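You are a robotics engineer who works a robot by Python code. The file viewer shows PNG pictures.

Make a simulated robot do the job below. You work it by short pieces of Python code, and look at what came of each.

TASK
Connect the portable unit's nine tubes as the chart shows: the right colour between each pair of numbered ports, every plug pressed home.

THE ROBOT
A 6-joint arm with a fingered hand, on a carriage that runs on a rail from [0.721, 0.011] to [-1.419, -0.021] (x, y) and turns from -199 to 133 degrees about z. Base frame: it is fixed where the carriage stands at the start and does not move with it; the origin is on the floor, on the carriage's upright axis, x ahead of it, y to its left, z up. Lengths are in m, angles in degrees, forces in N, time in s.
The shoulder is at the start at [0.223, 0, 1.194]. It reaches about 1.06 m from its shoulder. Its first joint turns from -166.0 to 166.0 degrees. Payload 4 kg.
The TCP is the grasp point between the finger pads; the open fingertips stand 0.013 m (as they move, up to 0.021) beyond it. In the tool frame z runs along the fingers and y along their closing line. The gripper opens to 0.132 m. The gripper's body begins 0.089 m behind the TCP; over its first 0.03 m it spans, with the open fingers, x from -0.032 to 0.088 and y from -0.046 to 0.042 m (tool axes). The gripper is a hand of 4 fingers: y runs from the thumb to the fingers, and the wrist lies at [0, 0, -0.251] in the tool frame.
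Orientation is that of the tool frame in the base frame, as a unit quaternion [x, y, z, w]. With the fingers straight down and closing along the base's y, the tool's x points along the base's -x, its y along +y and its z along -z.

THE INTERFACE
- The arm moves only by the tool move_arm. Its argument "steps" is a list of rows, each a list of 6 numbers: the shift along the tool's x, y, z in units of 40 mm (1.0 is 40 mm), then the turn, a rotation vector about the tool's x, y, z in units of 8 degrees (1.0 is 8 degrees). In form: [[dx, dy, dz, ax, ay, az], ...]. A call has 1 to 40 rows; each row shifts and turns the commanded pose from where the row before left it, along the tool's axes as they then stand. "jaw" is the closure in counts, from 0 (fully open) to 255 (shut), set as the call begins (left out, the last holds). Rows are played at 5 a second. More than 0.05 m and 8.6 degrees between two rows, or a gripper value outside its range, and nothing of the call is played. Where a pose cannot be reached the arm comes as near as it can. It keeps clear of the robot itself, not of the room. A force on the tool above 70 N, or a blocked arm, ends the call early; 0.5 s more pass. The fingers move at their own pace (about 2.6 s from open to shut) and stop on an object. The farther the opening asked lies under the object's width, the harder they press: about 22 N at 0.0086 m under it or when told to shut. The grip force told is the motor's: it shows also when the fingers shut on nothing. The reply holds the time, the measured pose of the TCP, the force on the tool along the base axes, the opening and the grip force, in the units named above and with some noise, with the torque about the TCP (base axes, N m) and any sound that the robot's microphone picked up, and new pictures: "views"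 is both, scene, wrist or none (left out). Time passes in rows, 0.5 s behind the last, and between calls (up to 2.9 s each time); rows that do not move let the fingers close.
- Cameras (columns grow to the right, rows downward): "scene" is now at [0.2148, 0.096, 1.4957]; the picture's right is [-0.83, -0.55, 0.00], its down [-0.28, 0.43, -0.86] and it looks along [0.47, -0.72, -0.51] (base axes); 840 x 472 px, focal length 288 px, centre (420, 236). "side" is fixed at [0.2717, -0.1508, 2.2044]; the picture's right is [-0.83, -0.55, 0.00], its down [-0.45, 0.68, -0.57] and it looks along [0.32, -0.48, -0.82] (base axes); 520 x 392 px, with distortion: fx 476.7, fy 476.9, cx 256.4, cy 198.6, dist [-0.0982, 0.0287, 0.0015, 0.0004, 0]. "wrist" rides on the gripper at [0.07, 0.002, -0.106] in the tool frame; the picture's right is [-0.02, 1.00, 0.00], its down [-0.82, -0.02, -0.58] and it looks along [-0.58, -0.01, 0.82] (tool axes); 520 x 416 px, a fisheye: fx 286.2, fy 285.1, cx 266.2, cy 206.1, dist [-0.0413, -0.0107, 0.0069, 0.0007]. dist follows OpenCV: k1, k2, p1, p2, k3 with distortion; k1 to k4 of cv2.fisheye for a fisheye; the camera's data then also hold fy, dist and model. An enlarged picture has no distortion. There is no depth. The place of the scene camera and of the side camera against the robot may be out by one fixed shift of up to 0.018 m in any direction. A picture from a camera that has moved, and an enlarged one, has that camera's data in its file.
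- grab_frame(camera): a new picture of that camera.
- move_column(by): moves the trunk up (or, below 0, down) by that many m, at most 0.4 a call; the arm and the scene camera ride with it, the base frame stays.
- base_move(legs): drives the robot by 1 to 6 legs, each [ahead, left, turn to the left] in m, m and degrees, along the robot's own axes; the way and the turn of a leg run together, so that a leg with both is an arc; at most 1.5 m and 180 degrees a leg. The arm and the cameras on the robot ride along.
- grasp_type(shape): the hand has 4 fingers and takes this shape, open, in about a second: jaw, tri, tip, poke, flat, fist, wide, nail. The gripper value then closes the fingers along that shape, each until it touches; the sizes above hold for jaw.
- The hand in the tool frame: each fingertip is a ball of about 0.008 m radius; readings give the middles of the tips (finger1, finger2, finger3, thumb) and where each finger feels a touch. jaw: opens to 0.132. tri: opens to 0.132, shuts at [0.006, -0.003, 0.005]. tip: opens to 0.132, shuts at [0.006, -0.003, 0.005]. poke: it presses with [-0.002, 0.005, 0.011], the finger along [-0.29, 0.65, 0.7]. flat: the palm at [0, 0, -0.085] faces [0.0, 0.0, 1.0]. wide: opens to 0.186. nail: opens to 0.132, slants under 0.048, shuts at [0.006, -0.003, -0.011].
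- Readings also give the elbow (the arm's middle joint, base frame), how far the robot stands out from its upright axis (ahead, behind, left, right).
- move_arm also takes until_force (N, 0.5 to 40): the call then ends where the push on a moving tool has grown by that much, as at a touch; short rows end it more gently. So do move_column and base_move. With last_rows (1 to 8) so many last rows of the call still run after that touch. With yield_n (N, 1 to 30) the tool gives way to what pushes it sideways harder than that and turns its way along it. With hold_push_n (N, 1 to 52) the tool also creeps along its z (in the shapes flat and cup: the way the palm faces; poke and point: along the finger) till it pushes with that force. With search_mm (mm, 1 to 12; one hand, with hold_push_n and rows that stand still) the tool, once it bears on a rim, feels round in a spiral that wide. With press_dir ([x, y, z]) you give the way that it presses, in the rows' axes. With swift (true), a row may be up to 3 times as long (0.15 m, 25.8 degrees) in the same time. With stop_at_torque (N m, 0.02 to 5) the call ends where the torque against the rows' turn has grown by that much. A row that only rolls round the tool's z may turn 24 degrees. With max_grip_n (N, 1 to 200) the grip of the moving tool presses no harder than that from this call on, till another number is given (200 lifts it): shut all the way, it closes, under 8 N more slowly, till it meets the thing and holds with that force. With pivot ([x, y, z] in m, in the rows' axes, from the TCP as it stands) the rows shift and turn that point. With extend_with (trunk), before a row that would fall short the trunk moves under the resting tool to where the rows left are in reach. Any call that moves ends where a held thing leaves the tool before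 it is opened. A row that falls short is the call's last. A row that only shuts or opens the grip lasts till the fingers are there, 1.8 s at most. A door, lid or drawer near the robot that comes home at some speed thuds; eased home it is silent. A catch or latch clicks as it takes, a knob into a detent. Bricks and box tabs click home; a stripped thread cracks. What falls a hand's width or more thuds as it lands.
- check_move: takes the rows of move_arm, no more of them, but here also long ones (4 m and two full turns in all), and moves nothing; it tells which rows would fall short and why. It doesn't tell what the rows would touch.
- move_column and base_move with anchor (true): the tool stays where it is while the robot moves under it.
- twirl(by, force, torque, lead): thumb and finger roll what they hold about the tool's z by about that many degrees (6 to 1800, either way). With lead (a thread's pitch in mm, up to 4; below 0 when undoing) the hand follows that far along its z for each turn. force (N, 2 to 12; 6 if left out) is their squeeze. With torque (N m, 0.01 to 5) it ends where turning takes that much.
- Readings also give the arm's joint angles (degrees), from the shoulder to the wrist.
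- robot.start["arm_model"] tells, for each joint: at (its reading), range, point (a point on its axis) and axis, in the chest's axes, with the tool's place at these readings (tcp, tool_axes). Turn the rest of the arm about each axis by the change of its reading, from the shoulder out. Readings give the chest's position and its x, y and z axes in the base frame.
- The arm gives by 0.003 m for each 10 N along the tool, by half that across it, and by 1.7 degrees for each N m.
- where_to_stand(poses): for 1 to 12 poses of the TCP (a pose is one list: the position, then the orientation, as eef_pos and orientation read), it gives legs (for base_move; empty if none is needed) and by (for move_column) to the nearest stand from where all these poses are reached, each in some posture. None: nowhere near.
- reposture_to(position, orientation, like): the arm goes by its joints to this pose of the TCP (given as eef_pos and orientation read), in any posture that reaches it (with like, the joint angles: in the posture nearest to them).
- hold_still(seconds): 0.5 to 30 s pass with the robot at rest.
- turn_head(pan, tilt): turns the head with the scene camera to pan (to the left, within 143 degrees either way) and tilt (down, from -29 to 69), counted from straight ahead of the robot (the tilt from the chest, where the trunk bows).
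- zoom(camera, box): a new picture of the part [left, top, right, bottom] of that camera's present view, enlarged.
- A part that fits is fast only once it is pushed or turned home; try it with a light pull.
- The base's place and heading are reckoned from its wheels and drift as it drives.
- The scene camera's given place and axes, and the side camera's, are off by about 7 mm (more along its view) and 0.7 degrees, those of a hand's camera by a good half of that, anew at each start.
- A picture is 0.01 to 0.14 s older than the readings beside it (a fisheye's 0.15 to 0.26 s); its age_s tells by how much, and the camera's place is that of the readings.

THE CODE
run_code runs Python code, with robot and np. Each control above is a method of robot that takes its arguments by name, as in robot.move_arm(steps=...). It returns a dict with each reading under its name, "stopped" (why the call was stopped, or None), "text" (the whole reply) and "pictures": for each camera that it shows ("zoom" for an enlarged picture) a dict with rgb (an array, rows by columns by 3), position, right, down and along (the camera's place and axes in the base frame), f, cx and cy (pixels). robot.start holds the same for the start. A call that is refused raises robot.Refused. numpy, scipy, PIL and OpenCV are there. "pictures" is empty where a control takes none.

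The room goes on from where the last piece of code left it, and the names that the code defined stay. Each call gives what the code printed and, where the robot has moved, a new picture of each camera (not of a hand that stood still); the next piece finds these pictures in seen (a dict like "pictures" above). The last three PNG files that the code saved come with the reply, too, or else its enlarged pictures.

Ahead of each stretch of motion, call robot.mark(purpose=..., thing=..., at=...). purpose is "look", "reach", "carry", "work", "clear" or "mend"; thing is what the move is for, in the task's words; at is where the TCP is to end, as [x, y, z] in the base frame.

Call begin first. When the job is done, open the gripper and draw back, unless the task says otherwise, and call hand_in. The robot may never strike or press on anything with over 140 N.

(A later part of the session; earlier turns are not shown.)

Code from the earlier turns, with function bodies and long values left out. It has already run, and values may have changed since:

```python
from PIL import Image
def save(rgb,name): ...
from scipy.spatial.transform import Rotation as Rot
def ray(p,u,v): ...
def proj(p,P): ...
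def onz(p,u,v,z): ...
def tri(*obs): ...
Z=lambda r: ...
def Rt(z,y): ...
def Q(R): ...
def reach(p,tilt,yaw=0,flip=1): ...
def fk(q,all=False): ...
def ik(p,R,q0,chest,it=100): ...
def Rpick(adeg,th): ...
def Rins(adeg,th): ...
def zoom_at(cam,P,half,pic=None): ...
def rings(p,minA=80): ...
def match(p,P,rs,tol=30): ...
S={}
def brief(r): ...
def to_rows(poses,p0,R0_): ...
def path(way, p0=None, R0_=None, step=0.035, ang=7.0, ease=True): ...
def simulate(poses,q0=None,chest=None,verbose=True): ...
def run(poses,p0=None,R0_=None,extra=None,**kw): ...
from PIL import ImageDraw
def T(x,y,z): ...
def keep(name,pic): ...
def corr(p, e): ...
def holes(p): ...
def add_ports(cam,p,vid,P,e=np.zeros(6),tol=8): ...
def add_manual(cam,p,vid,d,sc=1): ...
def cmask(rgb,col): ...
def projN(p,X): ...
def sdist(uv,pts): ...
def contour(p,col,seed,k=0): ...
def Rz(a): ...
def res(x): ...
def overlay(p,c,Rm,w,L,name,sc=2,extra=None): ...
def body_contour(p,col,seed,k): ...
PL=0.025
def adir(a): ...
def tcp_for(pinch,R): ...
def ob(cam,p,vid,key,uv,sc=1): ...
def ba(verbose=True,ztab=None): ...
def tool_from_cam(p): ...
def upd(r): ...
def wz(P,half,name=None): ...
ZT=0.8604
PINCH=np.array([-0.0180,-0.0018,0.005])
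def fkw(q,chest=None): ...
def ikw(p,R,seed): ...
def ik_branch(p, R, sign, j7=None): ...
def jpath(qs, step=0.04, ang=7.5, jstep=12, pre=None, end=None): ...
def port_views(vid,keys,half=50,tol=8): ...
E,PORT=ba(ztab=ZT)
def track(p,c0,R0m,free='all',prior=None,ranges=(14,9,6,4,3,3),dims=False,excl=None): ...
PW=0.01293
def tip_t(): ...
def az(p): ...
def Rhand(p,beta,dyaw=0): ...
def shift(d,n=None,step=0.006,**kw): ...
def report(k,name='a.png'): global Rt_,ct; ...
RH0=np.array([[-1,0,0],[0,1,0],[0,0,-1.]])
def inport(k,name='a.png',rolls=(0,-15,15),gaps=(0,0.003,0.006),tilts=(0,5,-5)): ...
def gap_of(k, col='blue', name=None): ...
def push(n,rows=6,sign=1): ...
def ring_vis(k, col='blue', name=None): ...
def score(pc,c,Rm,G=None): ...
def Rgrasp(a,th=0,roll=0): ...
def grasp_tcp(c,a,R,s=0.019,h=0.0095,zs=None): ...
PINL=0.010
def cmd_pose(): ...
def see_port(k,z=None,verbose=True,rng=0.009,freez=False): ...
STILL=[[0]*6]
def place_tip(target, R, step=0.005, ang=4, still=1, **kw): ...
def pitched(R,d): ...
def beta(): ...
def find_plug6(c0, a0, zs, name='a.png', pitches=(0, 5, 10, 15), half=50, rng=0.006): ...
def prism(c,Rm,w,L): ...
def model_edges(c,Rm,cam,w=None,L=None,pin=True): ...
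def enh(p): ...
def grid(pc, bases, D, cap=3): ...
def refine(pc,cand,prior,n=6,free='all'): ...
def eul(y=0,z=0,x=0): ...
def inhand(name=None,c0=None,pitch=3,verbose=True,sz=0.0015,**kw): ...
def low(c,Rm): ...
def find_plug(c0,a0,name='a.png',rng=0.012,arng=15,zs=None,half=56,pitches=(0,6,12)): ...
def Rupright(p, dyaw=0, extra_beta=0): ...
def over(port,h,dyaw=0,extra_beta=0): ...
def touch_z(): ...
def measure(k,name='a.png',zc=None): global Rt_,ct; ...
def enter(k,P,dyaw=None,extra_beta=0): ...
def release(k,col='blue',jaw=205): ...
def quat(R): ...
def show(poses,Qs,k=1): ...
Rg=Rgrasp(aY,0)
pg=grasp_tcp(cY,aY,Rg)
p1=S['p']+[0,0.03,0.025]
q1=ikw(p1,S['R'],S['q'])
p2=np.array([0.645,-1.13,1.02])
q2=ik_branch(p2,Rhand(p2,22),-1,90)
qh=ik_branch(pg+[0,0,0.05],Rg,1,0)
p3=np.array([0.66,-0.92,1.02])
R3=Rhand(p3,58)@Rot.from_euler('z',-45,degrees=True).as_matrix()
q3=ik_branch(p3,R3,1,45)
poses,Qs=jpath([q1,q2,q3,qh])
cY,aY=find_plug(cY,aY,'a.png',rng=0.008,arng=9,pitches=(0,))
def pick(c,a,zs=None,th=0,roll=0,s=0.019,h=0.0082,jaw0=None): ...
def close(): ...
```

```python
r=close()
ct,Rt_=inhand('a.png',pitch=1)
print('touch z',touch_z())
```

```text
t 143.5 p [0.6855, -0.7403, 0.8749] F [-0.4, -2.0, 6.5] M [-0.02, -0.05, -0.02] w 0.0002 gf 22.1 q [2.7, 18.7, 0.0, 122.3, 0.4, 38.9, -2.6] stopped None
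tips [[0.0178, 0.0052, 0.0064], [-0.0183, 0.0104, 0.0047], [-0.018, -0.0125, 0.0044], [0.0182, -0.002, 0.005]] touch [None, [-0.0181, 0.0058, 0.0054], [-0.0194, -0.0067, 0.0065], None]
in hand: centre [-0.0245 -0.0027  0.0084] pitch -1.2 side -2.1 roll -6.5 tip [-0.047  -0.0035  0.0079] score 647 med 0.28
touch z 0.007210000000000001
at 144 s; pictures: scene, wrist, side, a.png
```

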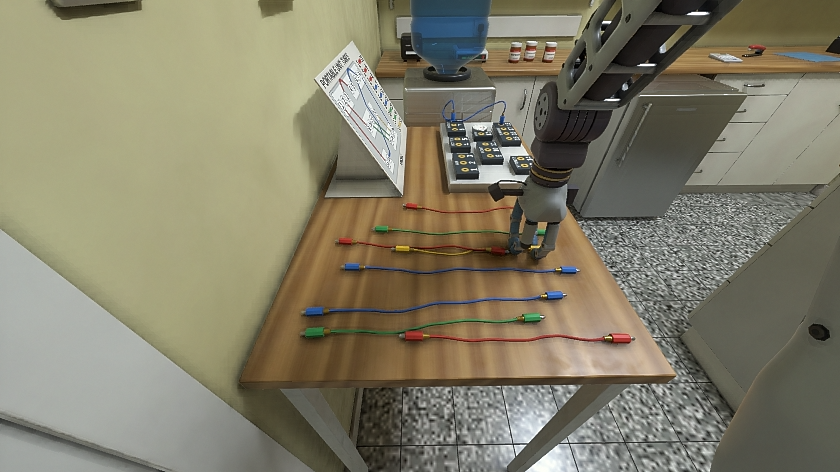

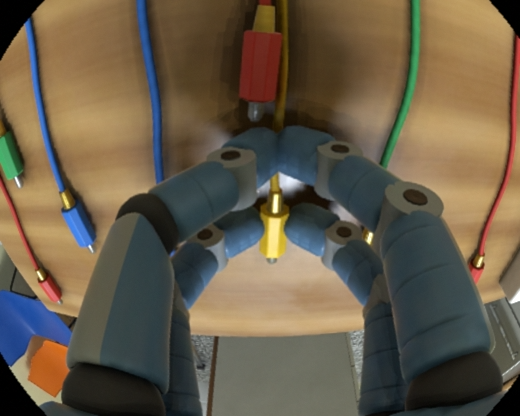

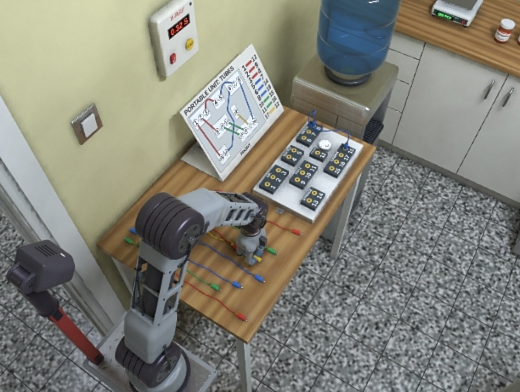

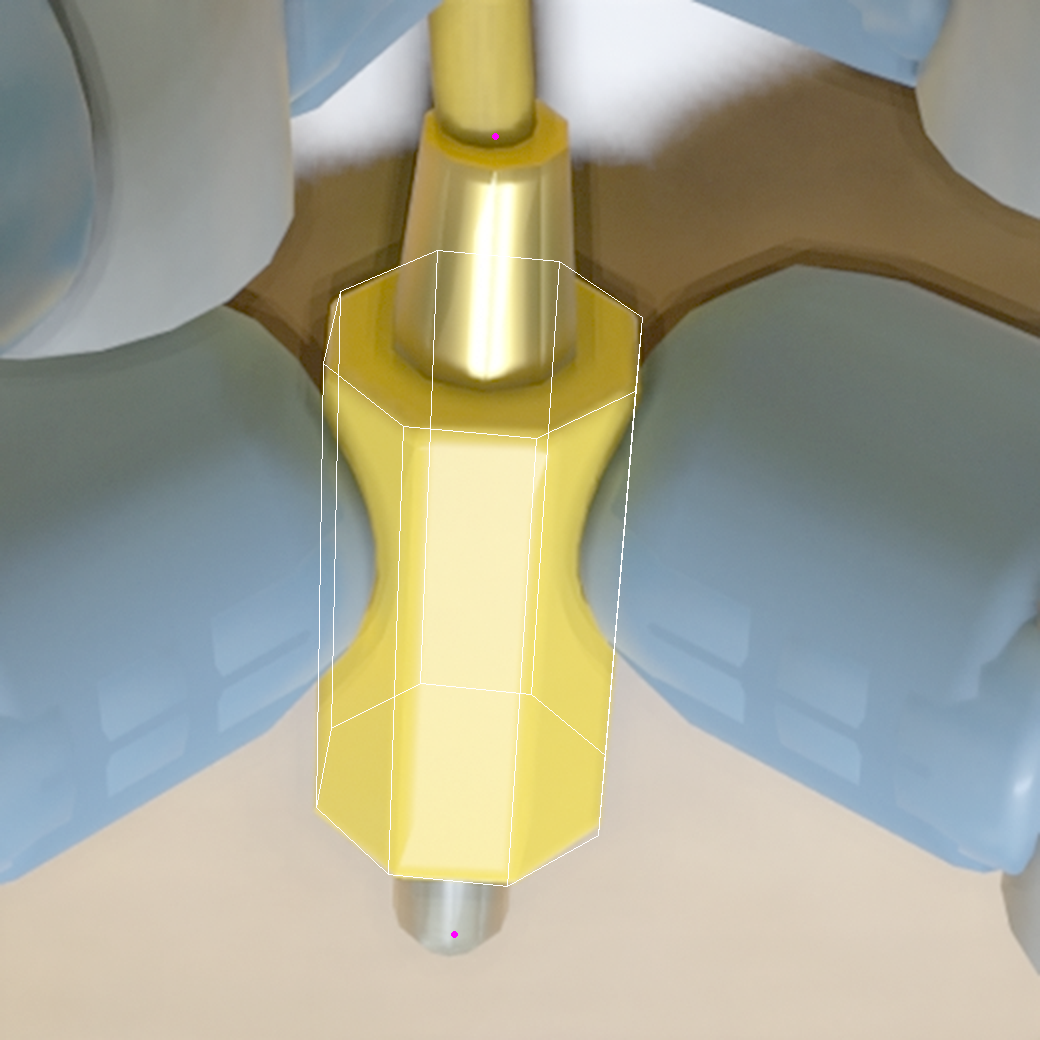

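```python
Pb=T(-0.045,0,-0.12)
zb1=zoom_at('scene',Pb,36);zb2=zoom_at('side',Pb,33)
def markpts(z,e,pts,name,sc=1):
    pc=corr(z,e);im=Image.fromarray(z['rgb']);im=im.resize((im.width*sc,im.height*sc),Image.LANCZOS);d=ImageDraw.Draw(im)
    for X,col in pts:
        u,v=projN(pc,[X])[0]*sc;d.ellipse([u-2,v-2,u+2,v+2],fill=col)
    im.save(name)
pts=[(T(x,y,z),'red') for x in (-0.035,-0.053) for y in (-0.007,0.007) for z in (-0.105,-0.136)]+[(T(0,0,z),'yellow') for z in (0,-0.05,-0.1,-0.15,-0.2)]
markpts(zb1,E['scene'],pts,'a.png');markpts(zb2,E['side'],pts,'b.png',2)
```

```text
at 144 s; pictures: a.png, b.png
```

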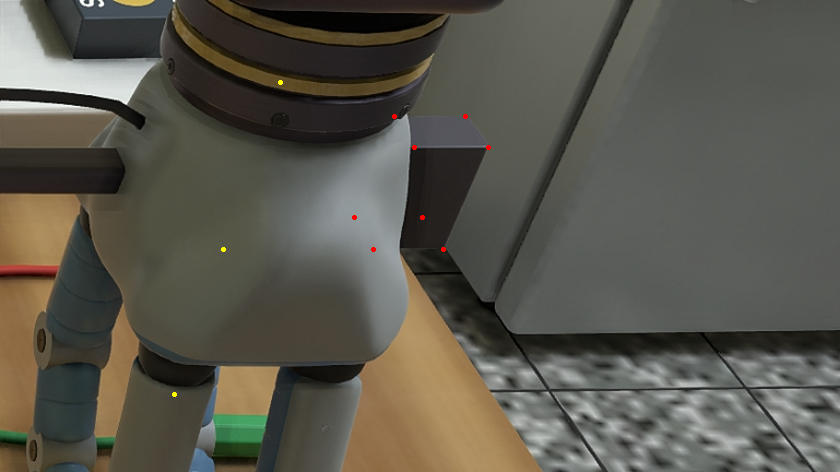

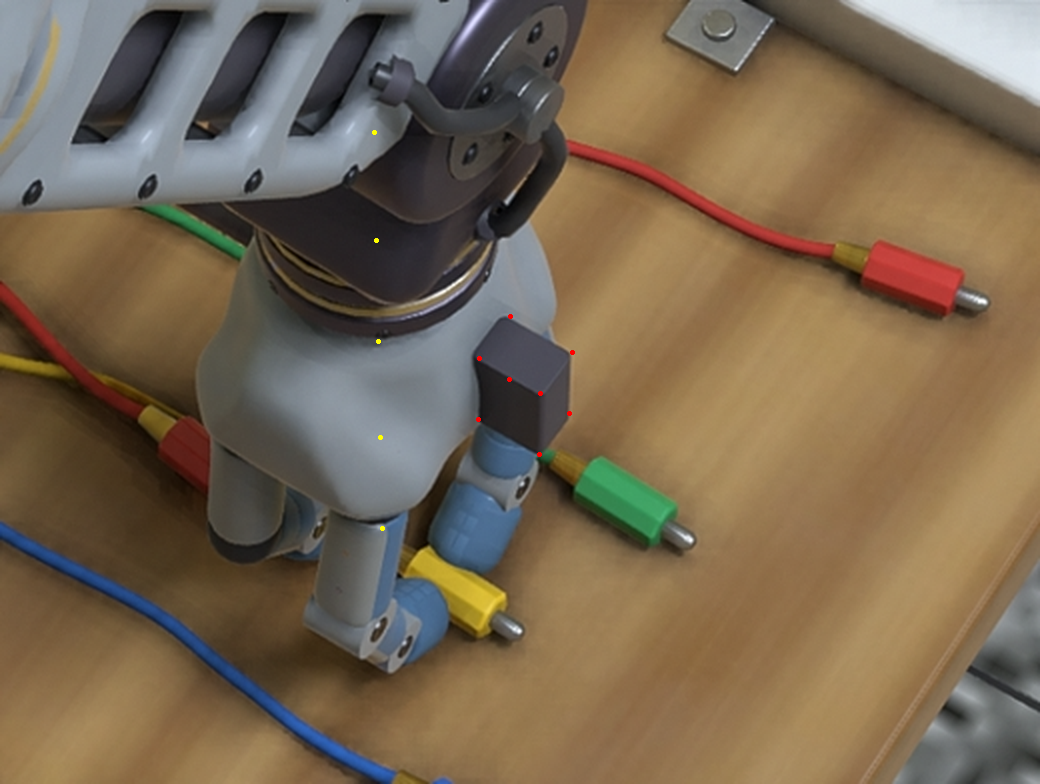

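```python
def Rh2(p,beta,j7,dyaw=0):
    # hand along the arm's plane, pitched beta below level, rolled as with the last joint at j7
    return Rhand(p,beta,dyaw)@Rot.from_euler('z',j7-90,degrees=True).as_matrix()
pa=S['p']+[-0.008,0,0.05];qa=ikw(pa,S['R'],S['q'])
pb=np.array([0.675,-0.765,1.02]);qb=ikw(pb,Rh2(pb,78,0),qa)
pc_=np.array([0.675,-0.87,1.14]);qc=ikw(pc_,Rh2(pc_,45,5),qb)
print(qa,qb,qc)
poses,Qs=jpath([qa,qb,qc],step=0.025,ang=6);show(poses,Qs)
pI,RI=over(12,0.012,dyaw=50,extra_beta=2.5);print(pI,RI[:,2],ik_branch(pI,RI,-1,130))
```

```text
[  3.8967  13.9577 119.5281   0.3297  46.3465  -3.7148] [  3.7459   4.2733 116.5077   0.0047  47.2223  -0.0004] [  3.1838  -0.958  114.0964   0.0057  21.8648   4.9966]
[ 0.683 -0.739  0.882] b 90 [  3.  18. 122.   0.  40.  -3.]
[ 0.679 -0.737  0.898] b 89 [  3.  17. 121.   0.  43.  -3.]
[ 0.675 -0.738  0.921] b 90 [  4.  14. 120.   0.  46.  -4.]
[ 0.675 -0.747  0.944] b 87 [  4.  12. 119.   0.  47.  -3.]
[ 0.674 -0.753  0.967] b 85 [  4.  10. 118.   0.  47.  -3.]
[ 0.674 -0.759  0.99 ] b 82 [  4.   7. 117.   0.  47.  -2.]
[ 0.674 -0.763  1.013] b 79 [  4.   5. 117.   0.  47.  -0.]
[ 0.675 -0.772  1.036] b 75 [  4.   3. 116.   0.  46.   1.]
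[ 0.675 -0.786  1.054] b 71 [  4.   2. 115.   0.  44.   2.]
[ 0.675 -0.803  1.072] b 66 [  4.   1. 115.   0.  40.   3.]
[ 0.675 -0.82   1.089] b 61 [  3.  -0. 115.   0.  36.   3.]
[ 0.675 -0.836  1.106] b 55 [  3.  -1. 114.   0.  32.   4.]
[ 0.675 -0.853  1.123] b 50 [  3.  -1. 114.   0.  27.   4.]
[ 0.675 -0.865  1.135] b 47 [  3.  -1. 114.   0.  23.   5.]
[ 0.675 -0.87   1.14 ] b 45 [  3.  -1. 114.   0.  22.   5.]
[ 0.6995 -1.1901  0.9678] [ 0.7693 -0.6385 -0.0223] [ 15.5317  68.4565  50.8639 -78.4063 -67.8516 146.5607]
at 144 s; pictures: none, as the robot has not moved
```

```python
robot.mark(purpose='carry',thing='yellow tube, first plug to port 12',at=[float(v) for v in pI])
r=run(poses,extra=STILL*1)
sc=robot.grab_frame(camera='scene')['pictures']['scene']
z1=Z(robot.zoom(camera='scene',box=[340,60,660,290]));save(z1['rgb'],'a.png')
```

```text
t 147.2 p [0.6769, -0.8705, 1.1368] F [-0.5, 0.2, 0.8] M [0.0, 0.04, -0.01] w 0.0002 gf 21.9 q [2.7, -0.6, 0.0, 114.1, -1.3, 21.9, 6.2] stopped None
  miss mm [ 1.6 -3.3 -1.9] deg [0.23 0.23 0.05]
at 147 s; pictures: scene, wrist, side, a.png
```

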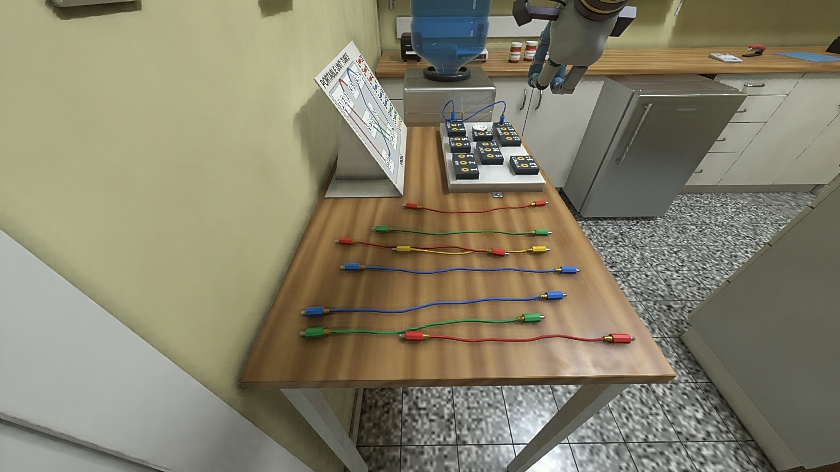

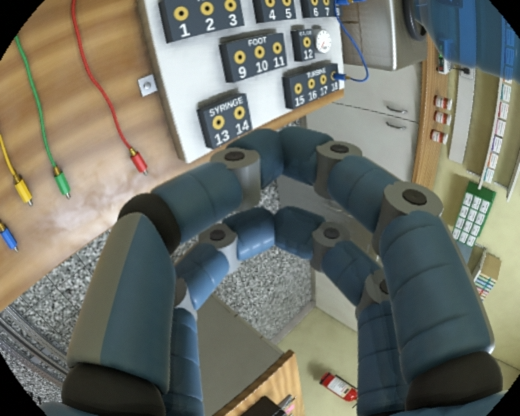

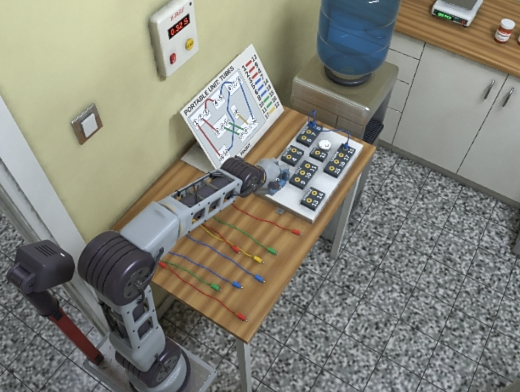

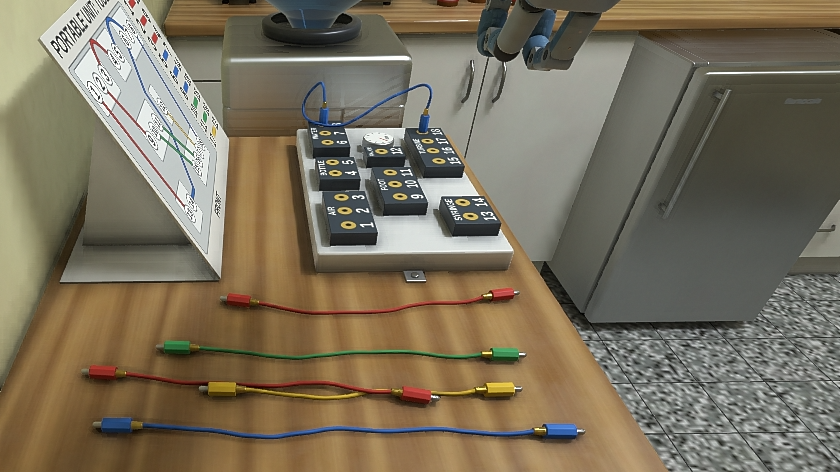

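```python
z2=zoom_at('scene',cY+[0.03,0,0],40);save(z2['rgb'],'b.png')
pc=corr(z1,E['scene']);c1=onz(pc,499,389,ZT+0.0065);print(c1,onz(pc,522,389,ZT+0.0065),onz(pc,476,390,ZT+0.0065))
cY=c1+[0.0015,0.0015,0];aY=181
Rg=Rgrasp(aY,0);pg=grasp_tcp(cY,aY,Rg)
robot.mark(purpose='mend',thing='yellow tube, first plug',at=[float(v) for v in pg])
r=upd(robot.grasp_type(shape='nail'));brief(r);print(r['fingertips'])
qh=ik_branch(pg+[0,0,0.045],Rg,1,0);pm=np.array([0.68,-0.77,1.0]);qm=ikw(pm,Rh2(pm,80,0),qh)
poses,Qs=jpath([qm,qh])
r=run(poses,extra=STILL*2,jaw=205);print(r['fingertips'])
cY,aY=find_plug(cY,aY,'a.png',rng=0.008,arng=9,pitches=(0,))
```

```text
[ 0.6558 -0.7381  0.8669] [ 0.6338 -0.7382  0.8669] [ 0.6781 -0.7367  0.8669]
t 148.1 p [0.677, -0.8705, 1.1367] F [0.2, 0.1, -0.3] M [-0.03, -0.02, -0.01] w 0.1247 gf 0.1 q [2.7, -0.6, 0.0, 114.1, -1.3, 21.9, 6.2] stopped None
[[0.0176, 0.0705, 0.0076], [-0.0185, 0.0694, 0.007], [-0.0179, -0.07, 0.0061], [0.0176, -0.0707, 0.0073]]
t 150.9 p [0.6838, -0.736, 0.9186] F [-0.1, 0.4, -0.3] M [0.0, -0.01, 0.0] w 0.0253 gf 0.0 q [3.0, 13.8, 0.0, 120.8, 0.2, 45.2, -3.4] stopped None
  miss mm [0.9 3.1 0. ] deg [-0.16 -0.05 -0.15]
[[0.0182, 0.0205, -0.0116], [-0.0173, 0.022, -0.0105], [-0.0181, -0.0218, -0.011], [0.018, -0.0216, -0.0113]]
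plug at [ 0.6578 -0.7354  0.8669] a 181.9 pin down -0.6 score 502 med 0.3 in tool [-0.0249  0.0001  0.053 ]
at 151 s; pictures: scene, wrist, side, b.png, a.png
```

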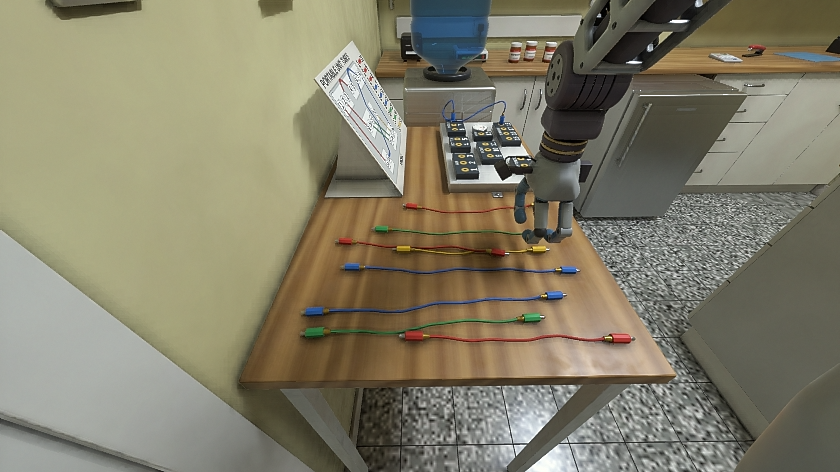

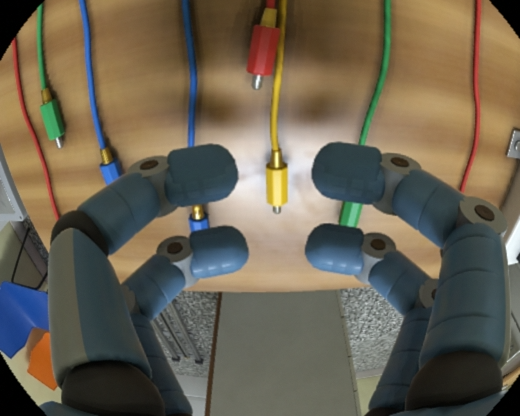

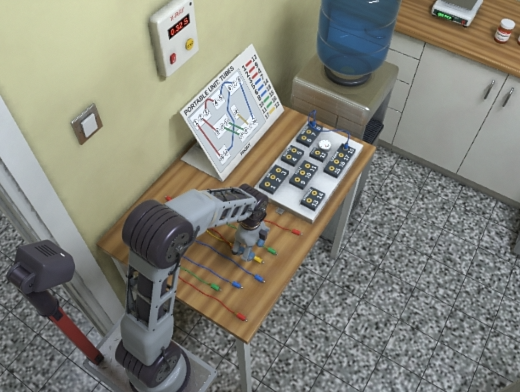

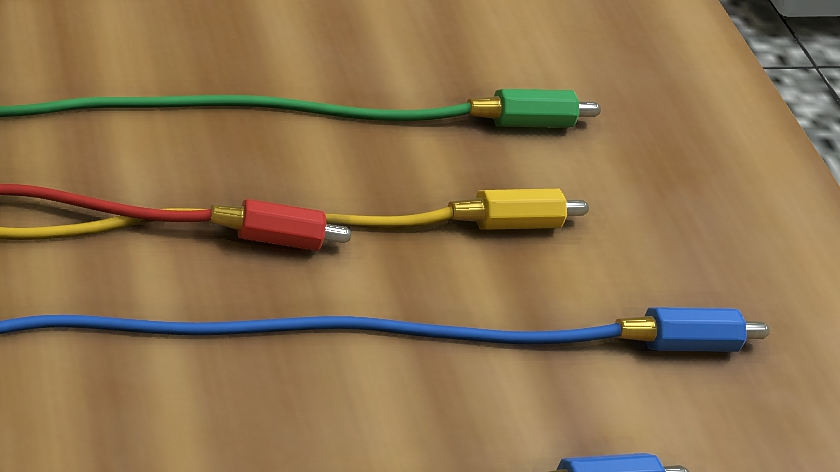

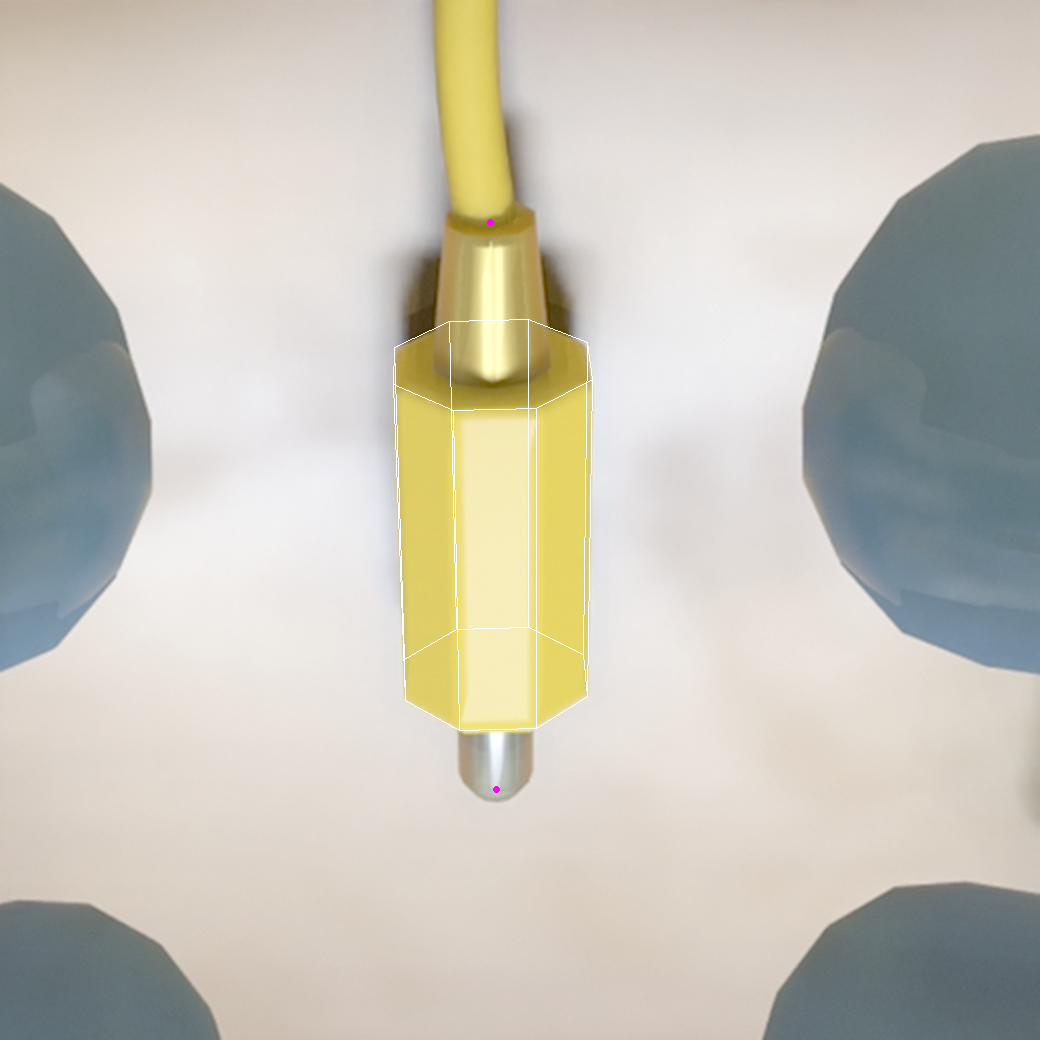

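```python
PINCH_TIP=np.array(PINCH).copy();PINCH_NAIL=np.array([-0.018,-0.0015,-0.011]);PINCH=PINCH_NAIL
r=pick(cY,aY,h=0.0105,jaw0=216)
r=upd(robot.move_arm(steps=STILL*3,hold_push_n=3));brief(r);print('pinch height',T(*PINCH)[2]-ZT,r['fingertips'],r.get('touch'))
```

```text
t 152.3 p [0.6825, -0.7361, 0.8602] F [-1.0, 0.1, -0.8] M [0.02, 0.01, 0.01] w 0.0196 gf 0.0 q [3.0, 20.0, 0.0, 123.6, -0.2, 36.4, -4.2] stopped None
  miss mm [-1.  -0.2 -1.2] deg [-0.07  0.13  0.14]
pinch height 0.0093
t 153.2 p [0.6819, -0.7355, 0.8582] F [0.8, 0.9, 3.5] M [0.03, -0.01, 0.02] w 0.0197 gf 0.0 q [3.0, 20.2, 0.0, 123.7, -0.1, 36.1, -4.3] stopped None
pinch height 0.007684007600131326 [[0.0184, 0.0175, -0.0107], [-0.0181, 0.0186, -0.0112], [-0.0183, -0.0184, -0.0112], [0.0177, -0.0181, -0.0114]] [[0.0181, 0.0182, -0.003], None, [-0.0177, -0.0168, -0.0021], [0.0199, -0.0161, -0.0032]]
at 153 s; pictures: scene, wrist, side
```

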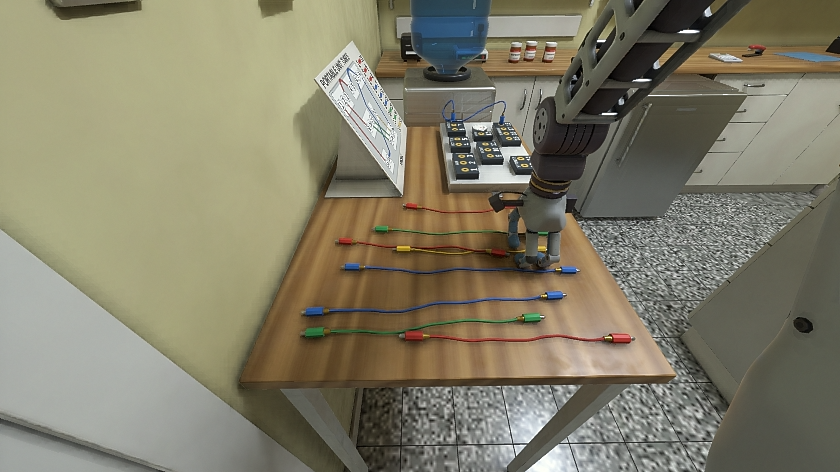

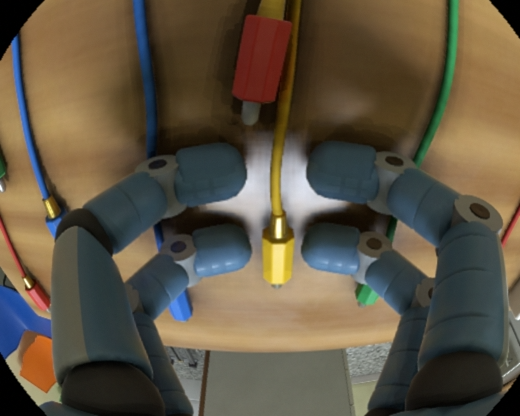

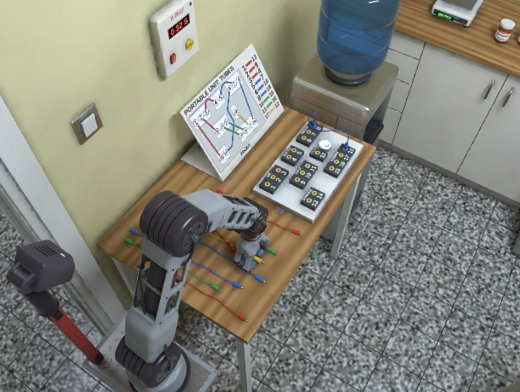

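```python
def inhand(name=None,c0=None,pitch=3,verbose=True,sz=0.0015,**kw):
    pc=enh(corr(wz(T(PINCH[0]-0.001,-0.001,PINCH[2]+0.001),50),E['wrist']))
    cb=np.array(c0 if c0 is not None else (-0.024,-0.0018,PINCH[2]+0.002))
    bases=[(T(*cb),S['R']@RH0@eul(pi,si,ro)) for ro in (0,-11,11,22) for pi in pitch+np.arange(-12,12.1,2) for si in (-4,-2,0,2,4)]
    D=np.array([(dx,dy,0) for dx in np.arange(-0.007,0.0071,0.0004) for dy in np.arange(-0.0015,0.0016,0.0005)])@S['R'].T
    sc,c,Rm,info=refine(pc,grid(pc,bases,D),lambda c,Rm:[((S['R'].T@(c-S['p']))[2]-cb[2])/sz])
    ct=S['R'].T@(c-S['p']);Rt_=S['R'].T@Rm;tip=ct+Rt_[:,0]*(PL/2+PINL)
    if verbose:print('in hand: centre',ct,'pitch',np.degrees(np.arctan2(Rt_[2,0],-Rt_[0,0])).round(1),'side',np.degrees(Rt_[1,0]).round(1),'roll',np.degrees(np.arctan2(Rt_[1,2],-Rt_[2,2])).round(1),'tip',tip,'score',round(sc),'med',round(info['med'],2))
    if name:overlay(pc,c,Rm,PW,PL,name)
    return ct,Rt_
r=upd(robot.move_arm(steps=STILL*6,jaw=255,max_grip_n=5,hold_push_n=3));brief(r);print('pinch height',T(*PINCH)[2]-ZT,r['fingertips'],r.get('touch'))
ct,Rt_=inhand('a.png',pitch=1);print(touch_z())
```

```text
t 154.9 p [0.6819, -0.7358, 0.8583] F [-1.0, -0.5, 4.2] M [0.03, -0.04, 0.02] w 0.0034 gf 5.1 q [3.1, 20.1, 0.0, 123.7, 0.0, 36.1, -4.5] stopped None
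pinch height 0.007813406644824328 [[0.0175, 0.0065, -0.0112], [-0.018, 0.0124, -0.0106], [-0.0187, -0.0118, -0.0112], [0.018, -0.0084, -0.0104]] [[0.0177, 0.0062, -0.0035], [-0.0185, 0.0065, -0.0109], [-0.0177, -0.0057, -0.0105], [0.0194, -0.0069, -0.0033]]
in hand: centre [-0.0234 -0.0018 -0.0098] pitch -1.0 side 0.1 roll -0.2 tip [-0.0459 -0.0018 -0.0102] score 661 med 0.31
-0.010520000000000002
at 155 s; pictures: scene, wrist, side, a.png
```

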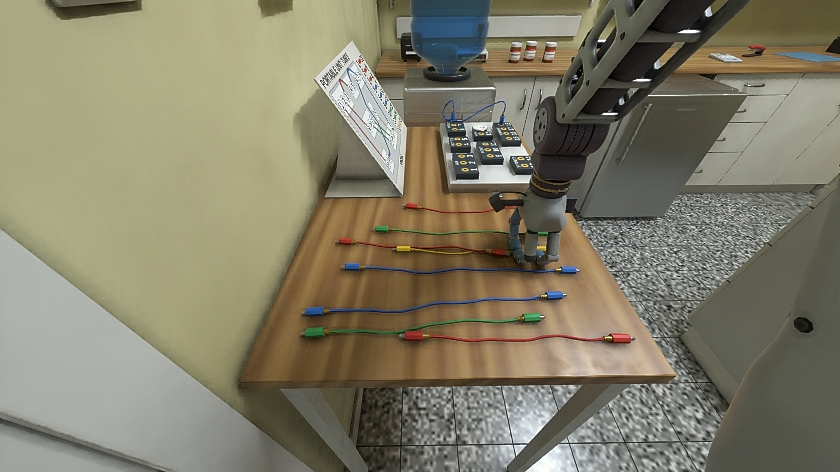

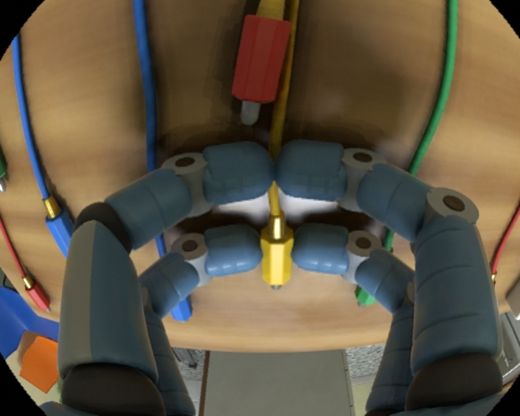

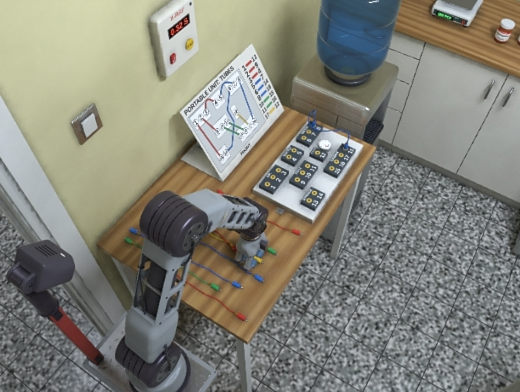

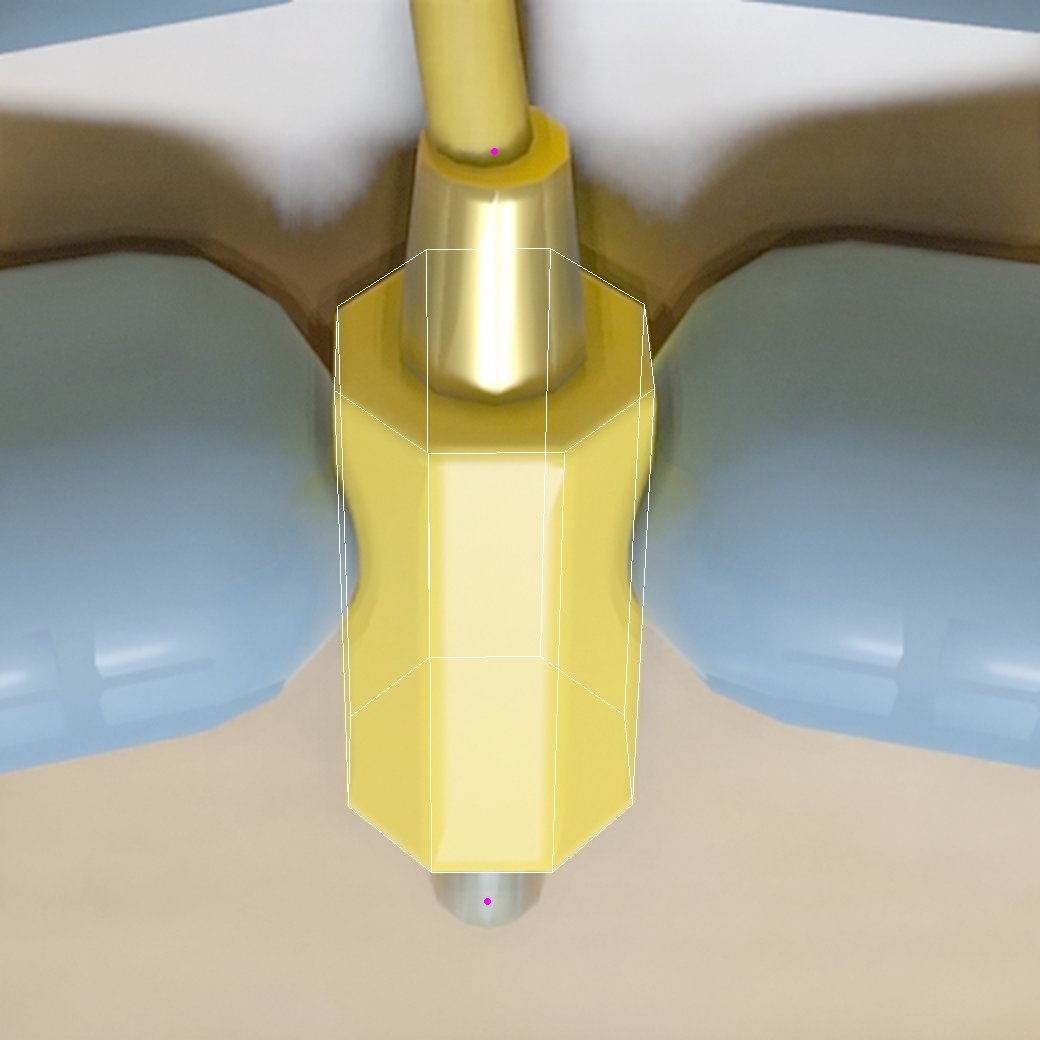

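```python
robot.mark(purpose='carry',thing='yellow tube, first plug to port 12',at=[float(v) for v in pI])
up=[float(v) for v in S['R'].T@[0,0,1.]]
rows=STILL*2+[[u*d/0.04 for u in up]+[0,0,0] for d in (0.005,0.008,0.01,0.012,0.01)]+STILL
r=upd(robot.move_arm(steps=rows,jaw=255,max_grip_n=18));brief(r);print(r['fingertips'],r.get('touch'))
ct,Rt_=inhand('a.png',pitch=0,c0=ct);print(touch_z())
```

```text
t 156.7 p [0.682, -0.7357, 0.9003] F [0.3, -0.2, 0.6] M [0.01, -0.01, 0.01] w 0.0026 gf 18.2 q [3.0, 15.6, 0.0, 121.7, -0.2, 42.6, -4.3] stopped None
[[0.0175, 0.0065, -0.0112], [-0.0182, 0.0117, -0.0122], [-0.0179, -0.0116, -0.0118], [0.018, -0.0084, -0.0104]] [None, [-0.0182, 0.0057, -0.0124], [-0.0179, -0.0074, -0.0118], None]
in hand: centre [-0.0237 -0.0019 -0.0107] pitch -0.8 side 0.4 roll 0.4 tip [-0.0462 -0.0018 -0.011 ] score 641 med 0.29
-0.01219
at 157 s; pictures: scene, wrist, side, a.png
```

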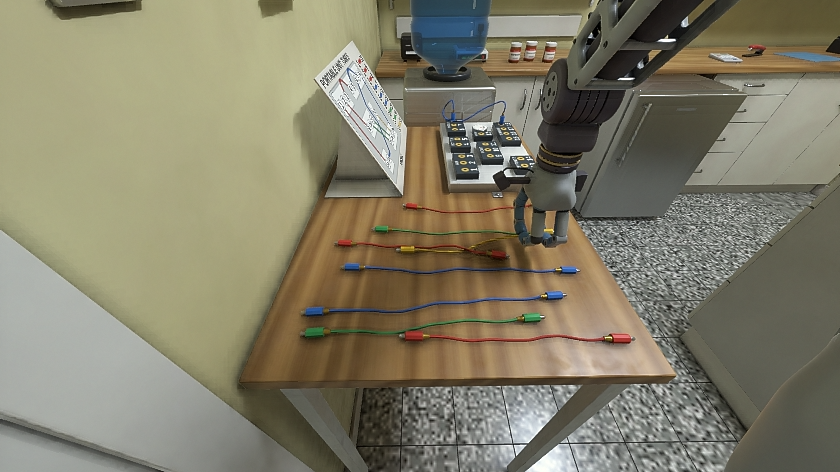

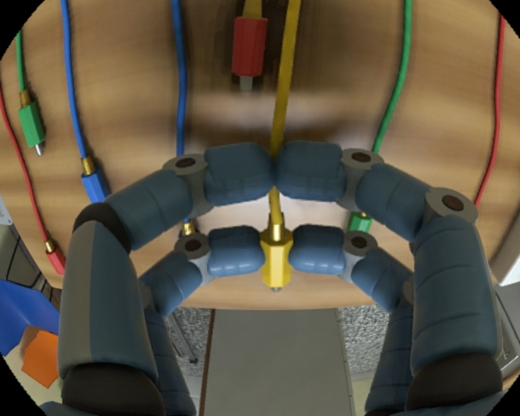

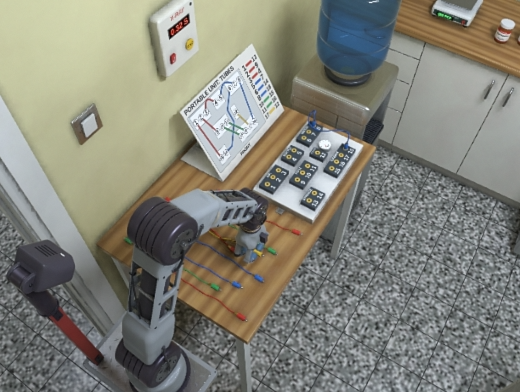

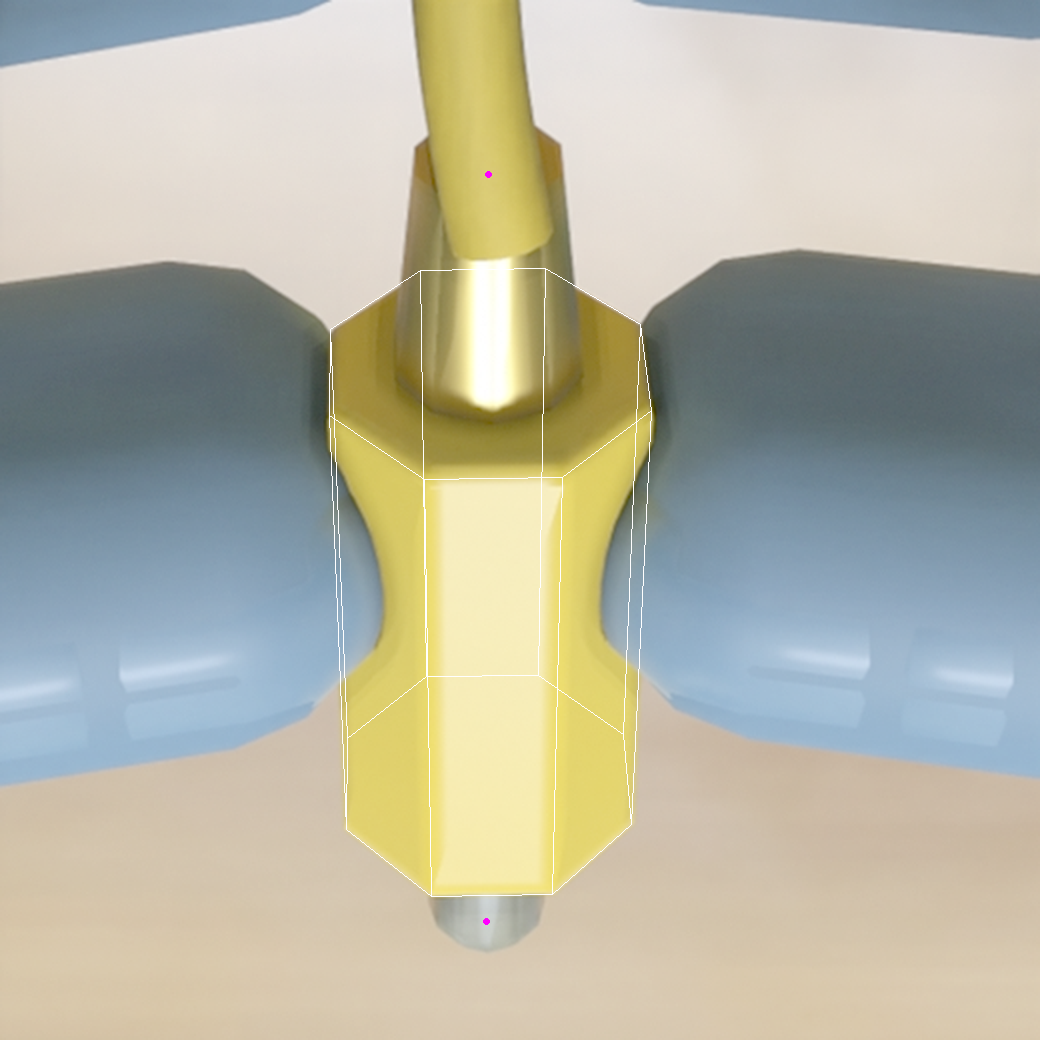

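```python
pb=np.array([0.675,-0.76,1.02]);qb=ikw(pb,Rh2(pb,78,0),S['q'])
pc_=np.array([0.675,-0.88,1.14]);qc=ikw(pc_,Rh2(pc_,40,8),qb)
poses,Qs=jpath([qb,qc],step=0.028,ang=6.5)
r=run(poses,extra=STILL*2);print(r.get('touch'))
z1=Z(robot.zoom(camera='scene',box=[340,40,660,290]));save(z1['rgb'],'a.png')
```

```text
t 160.4 p [0.6749, -0.8804, 1.1386] F [0.2, 0.3, -0.6] M [-0.02, -0.02, -0.02] w 0.0026 gf 17.8 q [3.2, -0.9, 0.0, 116.9, 0.6, 14.1, 7.3] stopped None
  miss mm [-0.7  0.6 -0.9] deg [0.02 0.07 0.21]
[None, [-0.0176, 0.0055, -0.0119], [-0.0186, -0.007, -0.0118], None]
at 160 s; pictures: scene, wrist, side, a.png
```

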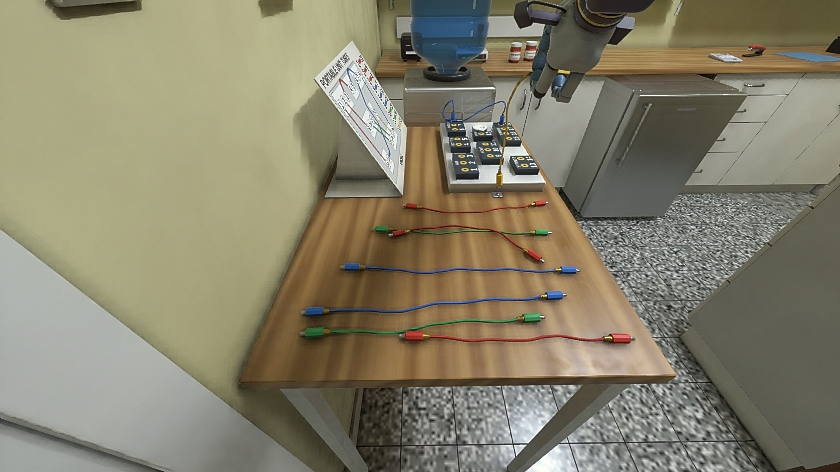

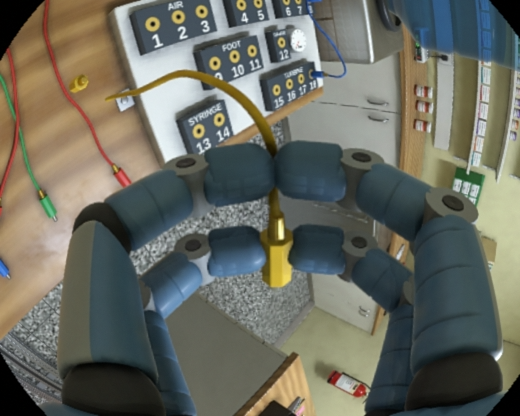

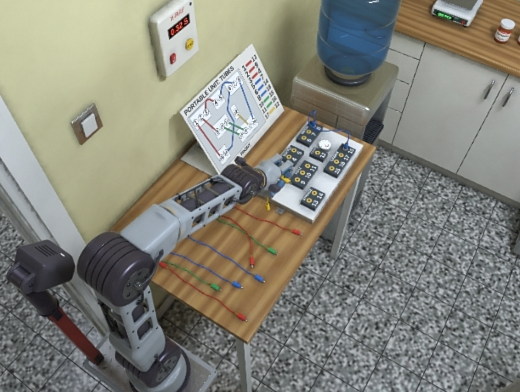

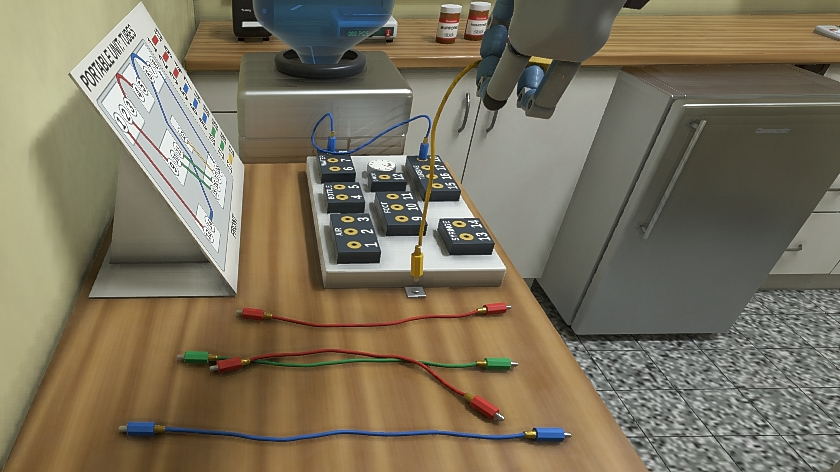

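```python
sd=robot.grab_frame(camera='side')['pictures']['side']
Bt,res=tri((corr(z1,E['scene']),417,262),(corr(sd,E['side']),268.5,205));print('B centre',Bt,res,'pinch',T(*PINCH))
def pose_pinch(P,R):return np.array(P)-R@PINCH
RI=Rupright(PORT[12],44,2.0);pI=PORT[12]+[0,0,0.012]-RI@tip_t()
qI=ik_branch(pI,RI,-1,130);print(qI)
P1=np.array([0.665,-0.99,1.13]);R1=Rh2(P1,15,60);q1=ikw(pose_pinch(P1,R1),R1,[4,10,100,0,-20,60])
P2=np.array([0.655,-1.085,1.085]);R2=Rupright(PORT[12],35,0);q2=ikw(pose_pinch(P2,R2),R2,[14,30,90,-60,-50,130])
print(q1,q2)
poses,Qs=jpath([q1,q2],step=0.025,ang=6);show(poses,Qs);simulate(poses)
```

```text
B centre [ 0.7178 -0.8894  0.9357] [0.0007, 0.0007] pinch [ 0.6572 -0.8677  1.1432]
[ 13.3462  66.1377  56.1638 -72.0289 -61.9036 143.8969]
[  2.6237  14.0909 113.4879   2.3819 -22.5973  58.0454] [ 18.1063  39.7364  89.1213 -63.9426 -62.467  134.7596]
[ 0.675 -0.884  1.141] b 39 [  3.  -1. 117.   1.  13.   9.]
[ 0.676 -0.894  1.143] b 37 [  3.   0. 117.   1.  10.  12.]
[ 0.677 -0.908  1.146] b 34 [  3.   1. 117.   2.   6.  16.]
[ 0.677 -0.922  1.147] b 31 [  3.   3. 116.   2.   2.  21.]
[ 0.677 -0.936  1.148] b 29 [  3.   4. 116.   2.  -2.  27.]
[ 0.676 -0.949  1.148] b 26 [  3.   6. 116.   2.  -6.  32.]
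[ 0.675 -0.962  1.147] b 24 [  3.   8. 115.   2.  -9.  37.]
[ 0.674 -0.974  1.147] b 21 [  3.   9. 115.   2. -13.  42.]
[ 0.673 -0.985  1.146] b 19 [  3.  11. 114.   2. -16.  48.]
[ 0.672 -0.996  1.145] b 17 [  3.  13. 114.   2. -20.  53.]
[ 0.671 -1.007  1.143] b 15 [  3.  14. 113.   2. -23.  59.]
[ 0.669 -1.02   1.144] b 12 [  3.  16. 112.   1. -27.  65.]
[ 0.665 -1.037  1.149] b 8 [  4.  19. 111.  -3. -31.  73.]
[ 0.662 -1.056  1.155] b 4 [  5.  22. 108. -10. -36.  82.]
[ 0.66  -1.073  1.159] b 1 [  7.  25. 105. -17. -41.  90.]
[ 0.66  -1.086  1.16 ] b -2 [  9.  27. 102. -26. -45.  99.]
[ 0.661 -1.095  1.156] b -4 [ 11.  30.  99. -34. -49. 107.]
[ 0.662 -1.1    1.148] b -4 [ 13.  33.  97. -42. -53. 115.]
[ 0.662 -1.101  1.136] b -4 [ 15.  35.  94. -50. -56. 122.]
[ 0.662 -1.099  1.121] b -2 [ 17.  38.  91. -57. -59. 128.]
[ 0.661 -1.096  1.109] b -1 [ 18.  39.  90. -62. -62. 133.]
[ 0.66  -1.095  1.103] b -1 [ 18.  40.  89. -64. -62. 135.]
n 22 ok True err 0.0 
 min [  3.  -1.  89. -64. -62.   7.] max [ 18.  40. 117.   5.  14. 135.] maxstep [ 2.  3.  3.  8.  5. 12.] end [ 18.  40.  89. -64. -62. 135.]
at 163 s; pictures: none, as the robot has not moved
```

```python
r=run(poses,extra=STILL*3);print(r.get('touch'))
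z1=Z(robot.zoom(camera='scene',box=[400,40,600,210]));save(z1['rgb'],'a.png')
z2=Z(robot.zoom(camera='side',box=[250,110,390,230]));save(z2['rgb'],'b.png')
```

```text
t 171.3 p [0.6614, -1.0939, 1.0999] F [0.1, 0.5, 0.0] M [0.03, 0.01, 0.05] w 0.0021 gf 17.9 q [18.0, 39.6, 0.0, 89.7, -63.5, -62.3, 134.3] stopped None
  miss mm [ 0.6  0.7 -3.7] deg [ 0.23  0.01 -0.39]
[None, [-0.0178, 0.0058, -0.0122], [-0.0184, -0.0055, -0.0124], None]
at 171 s; pictures: scene, wrist, side, a.png, b.png
```

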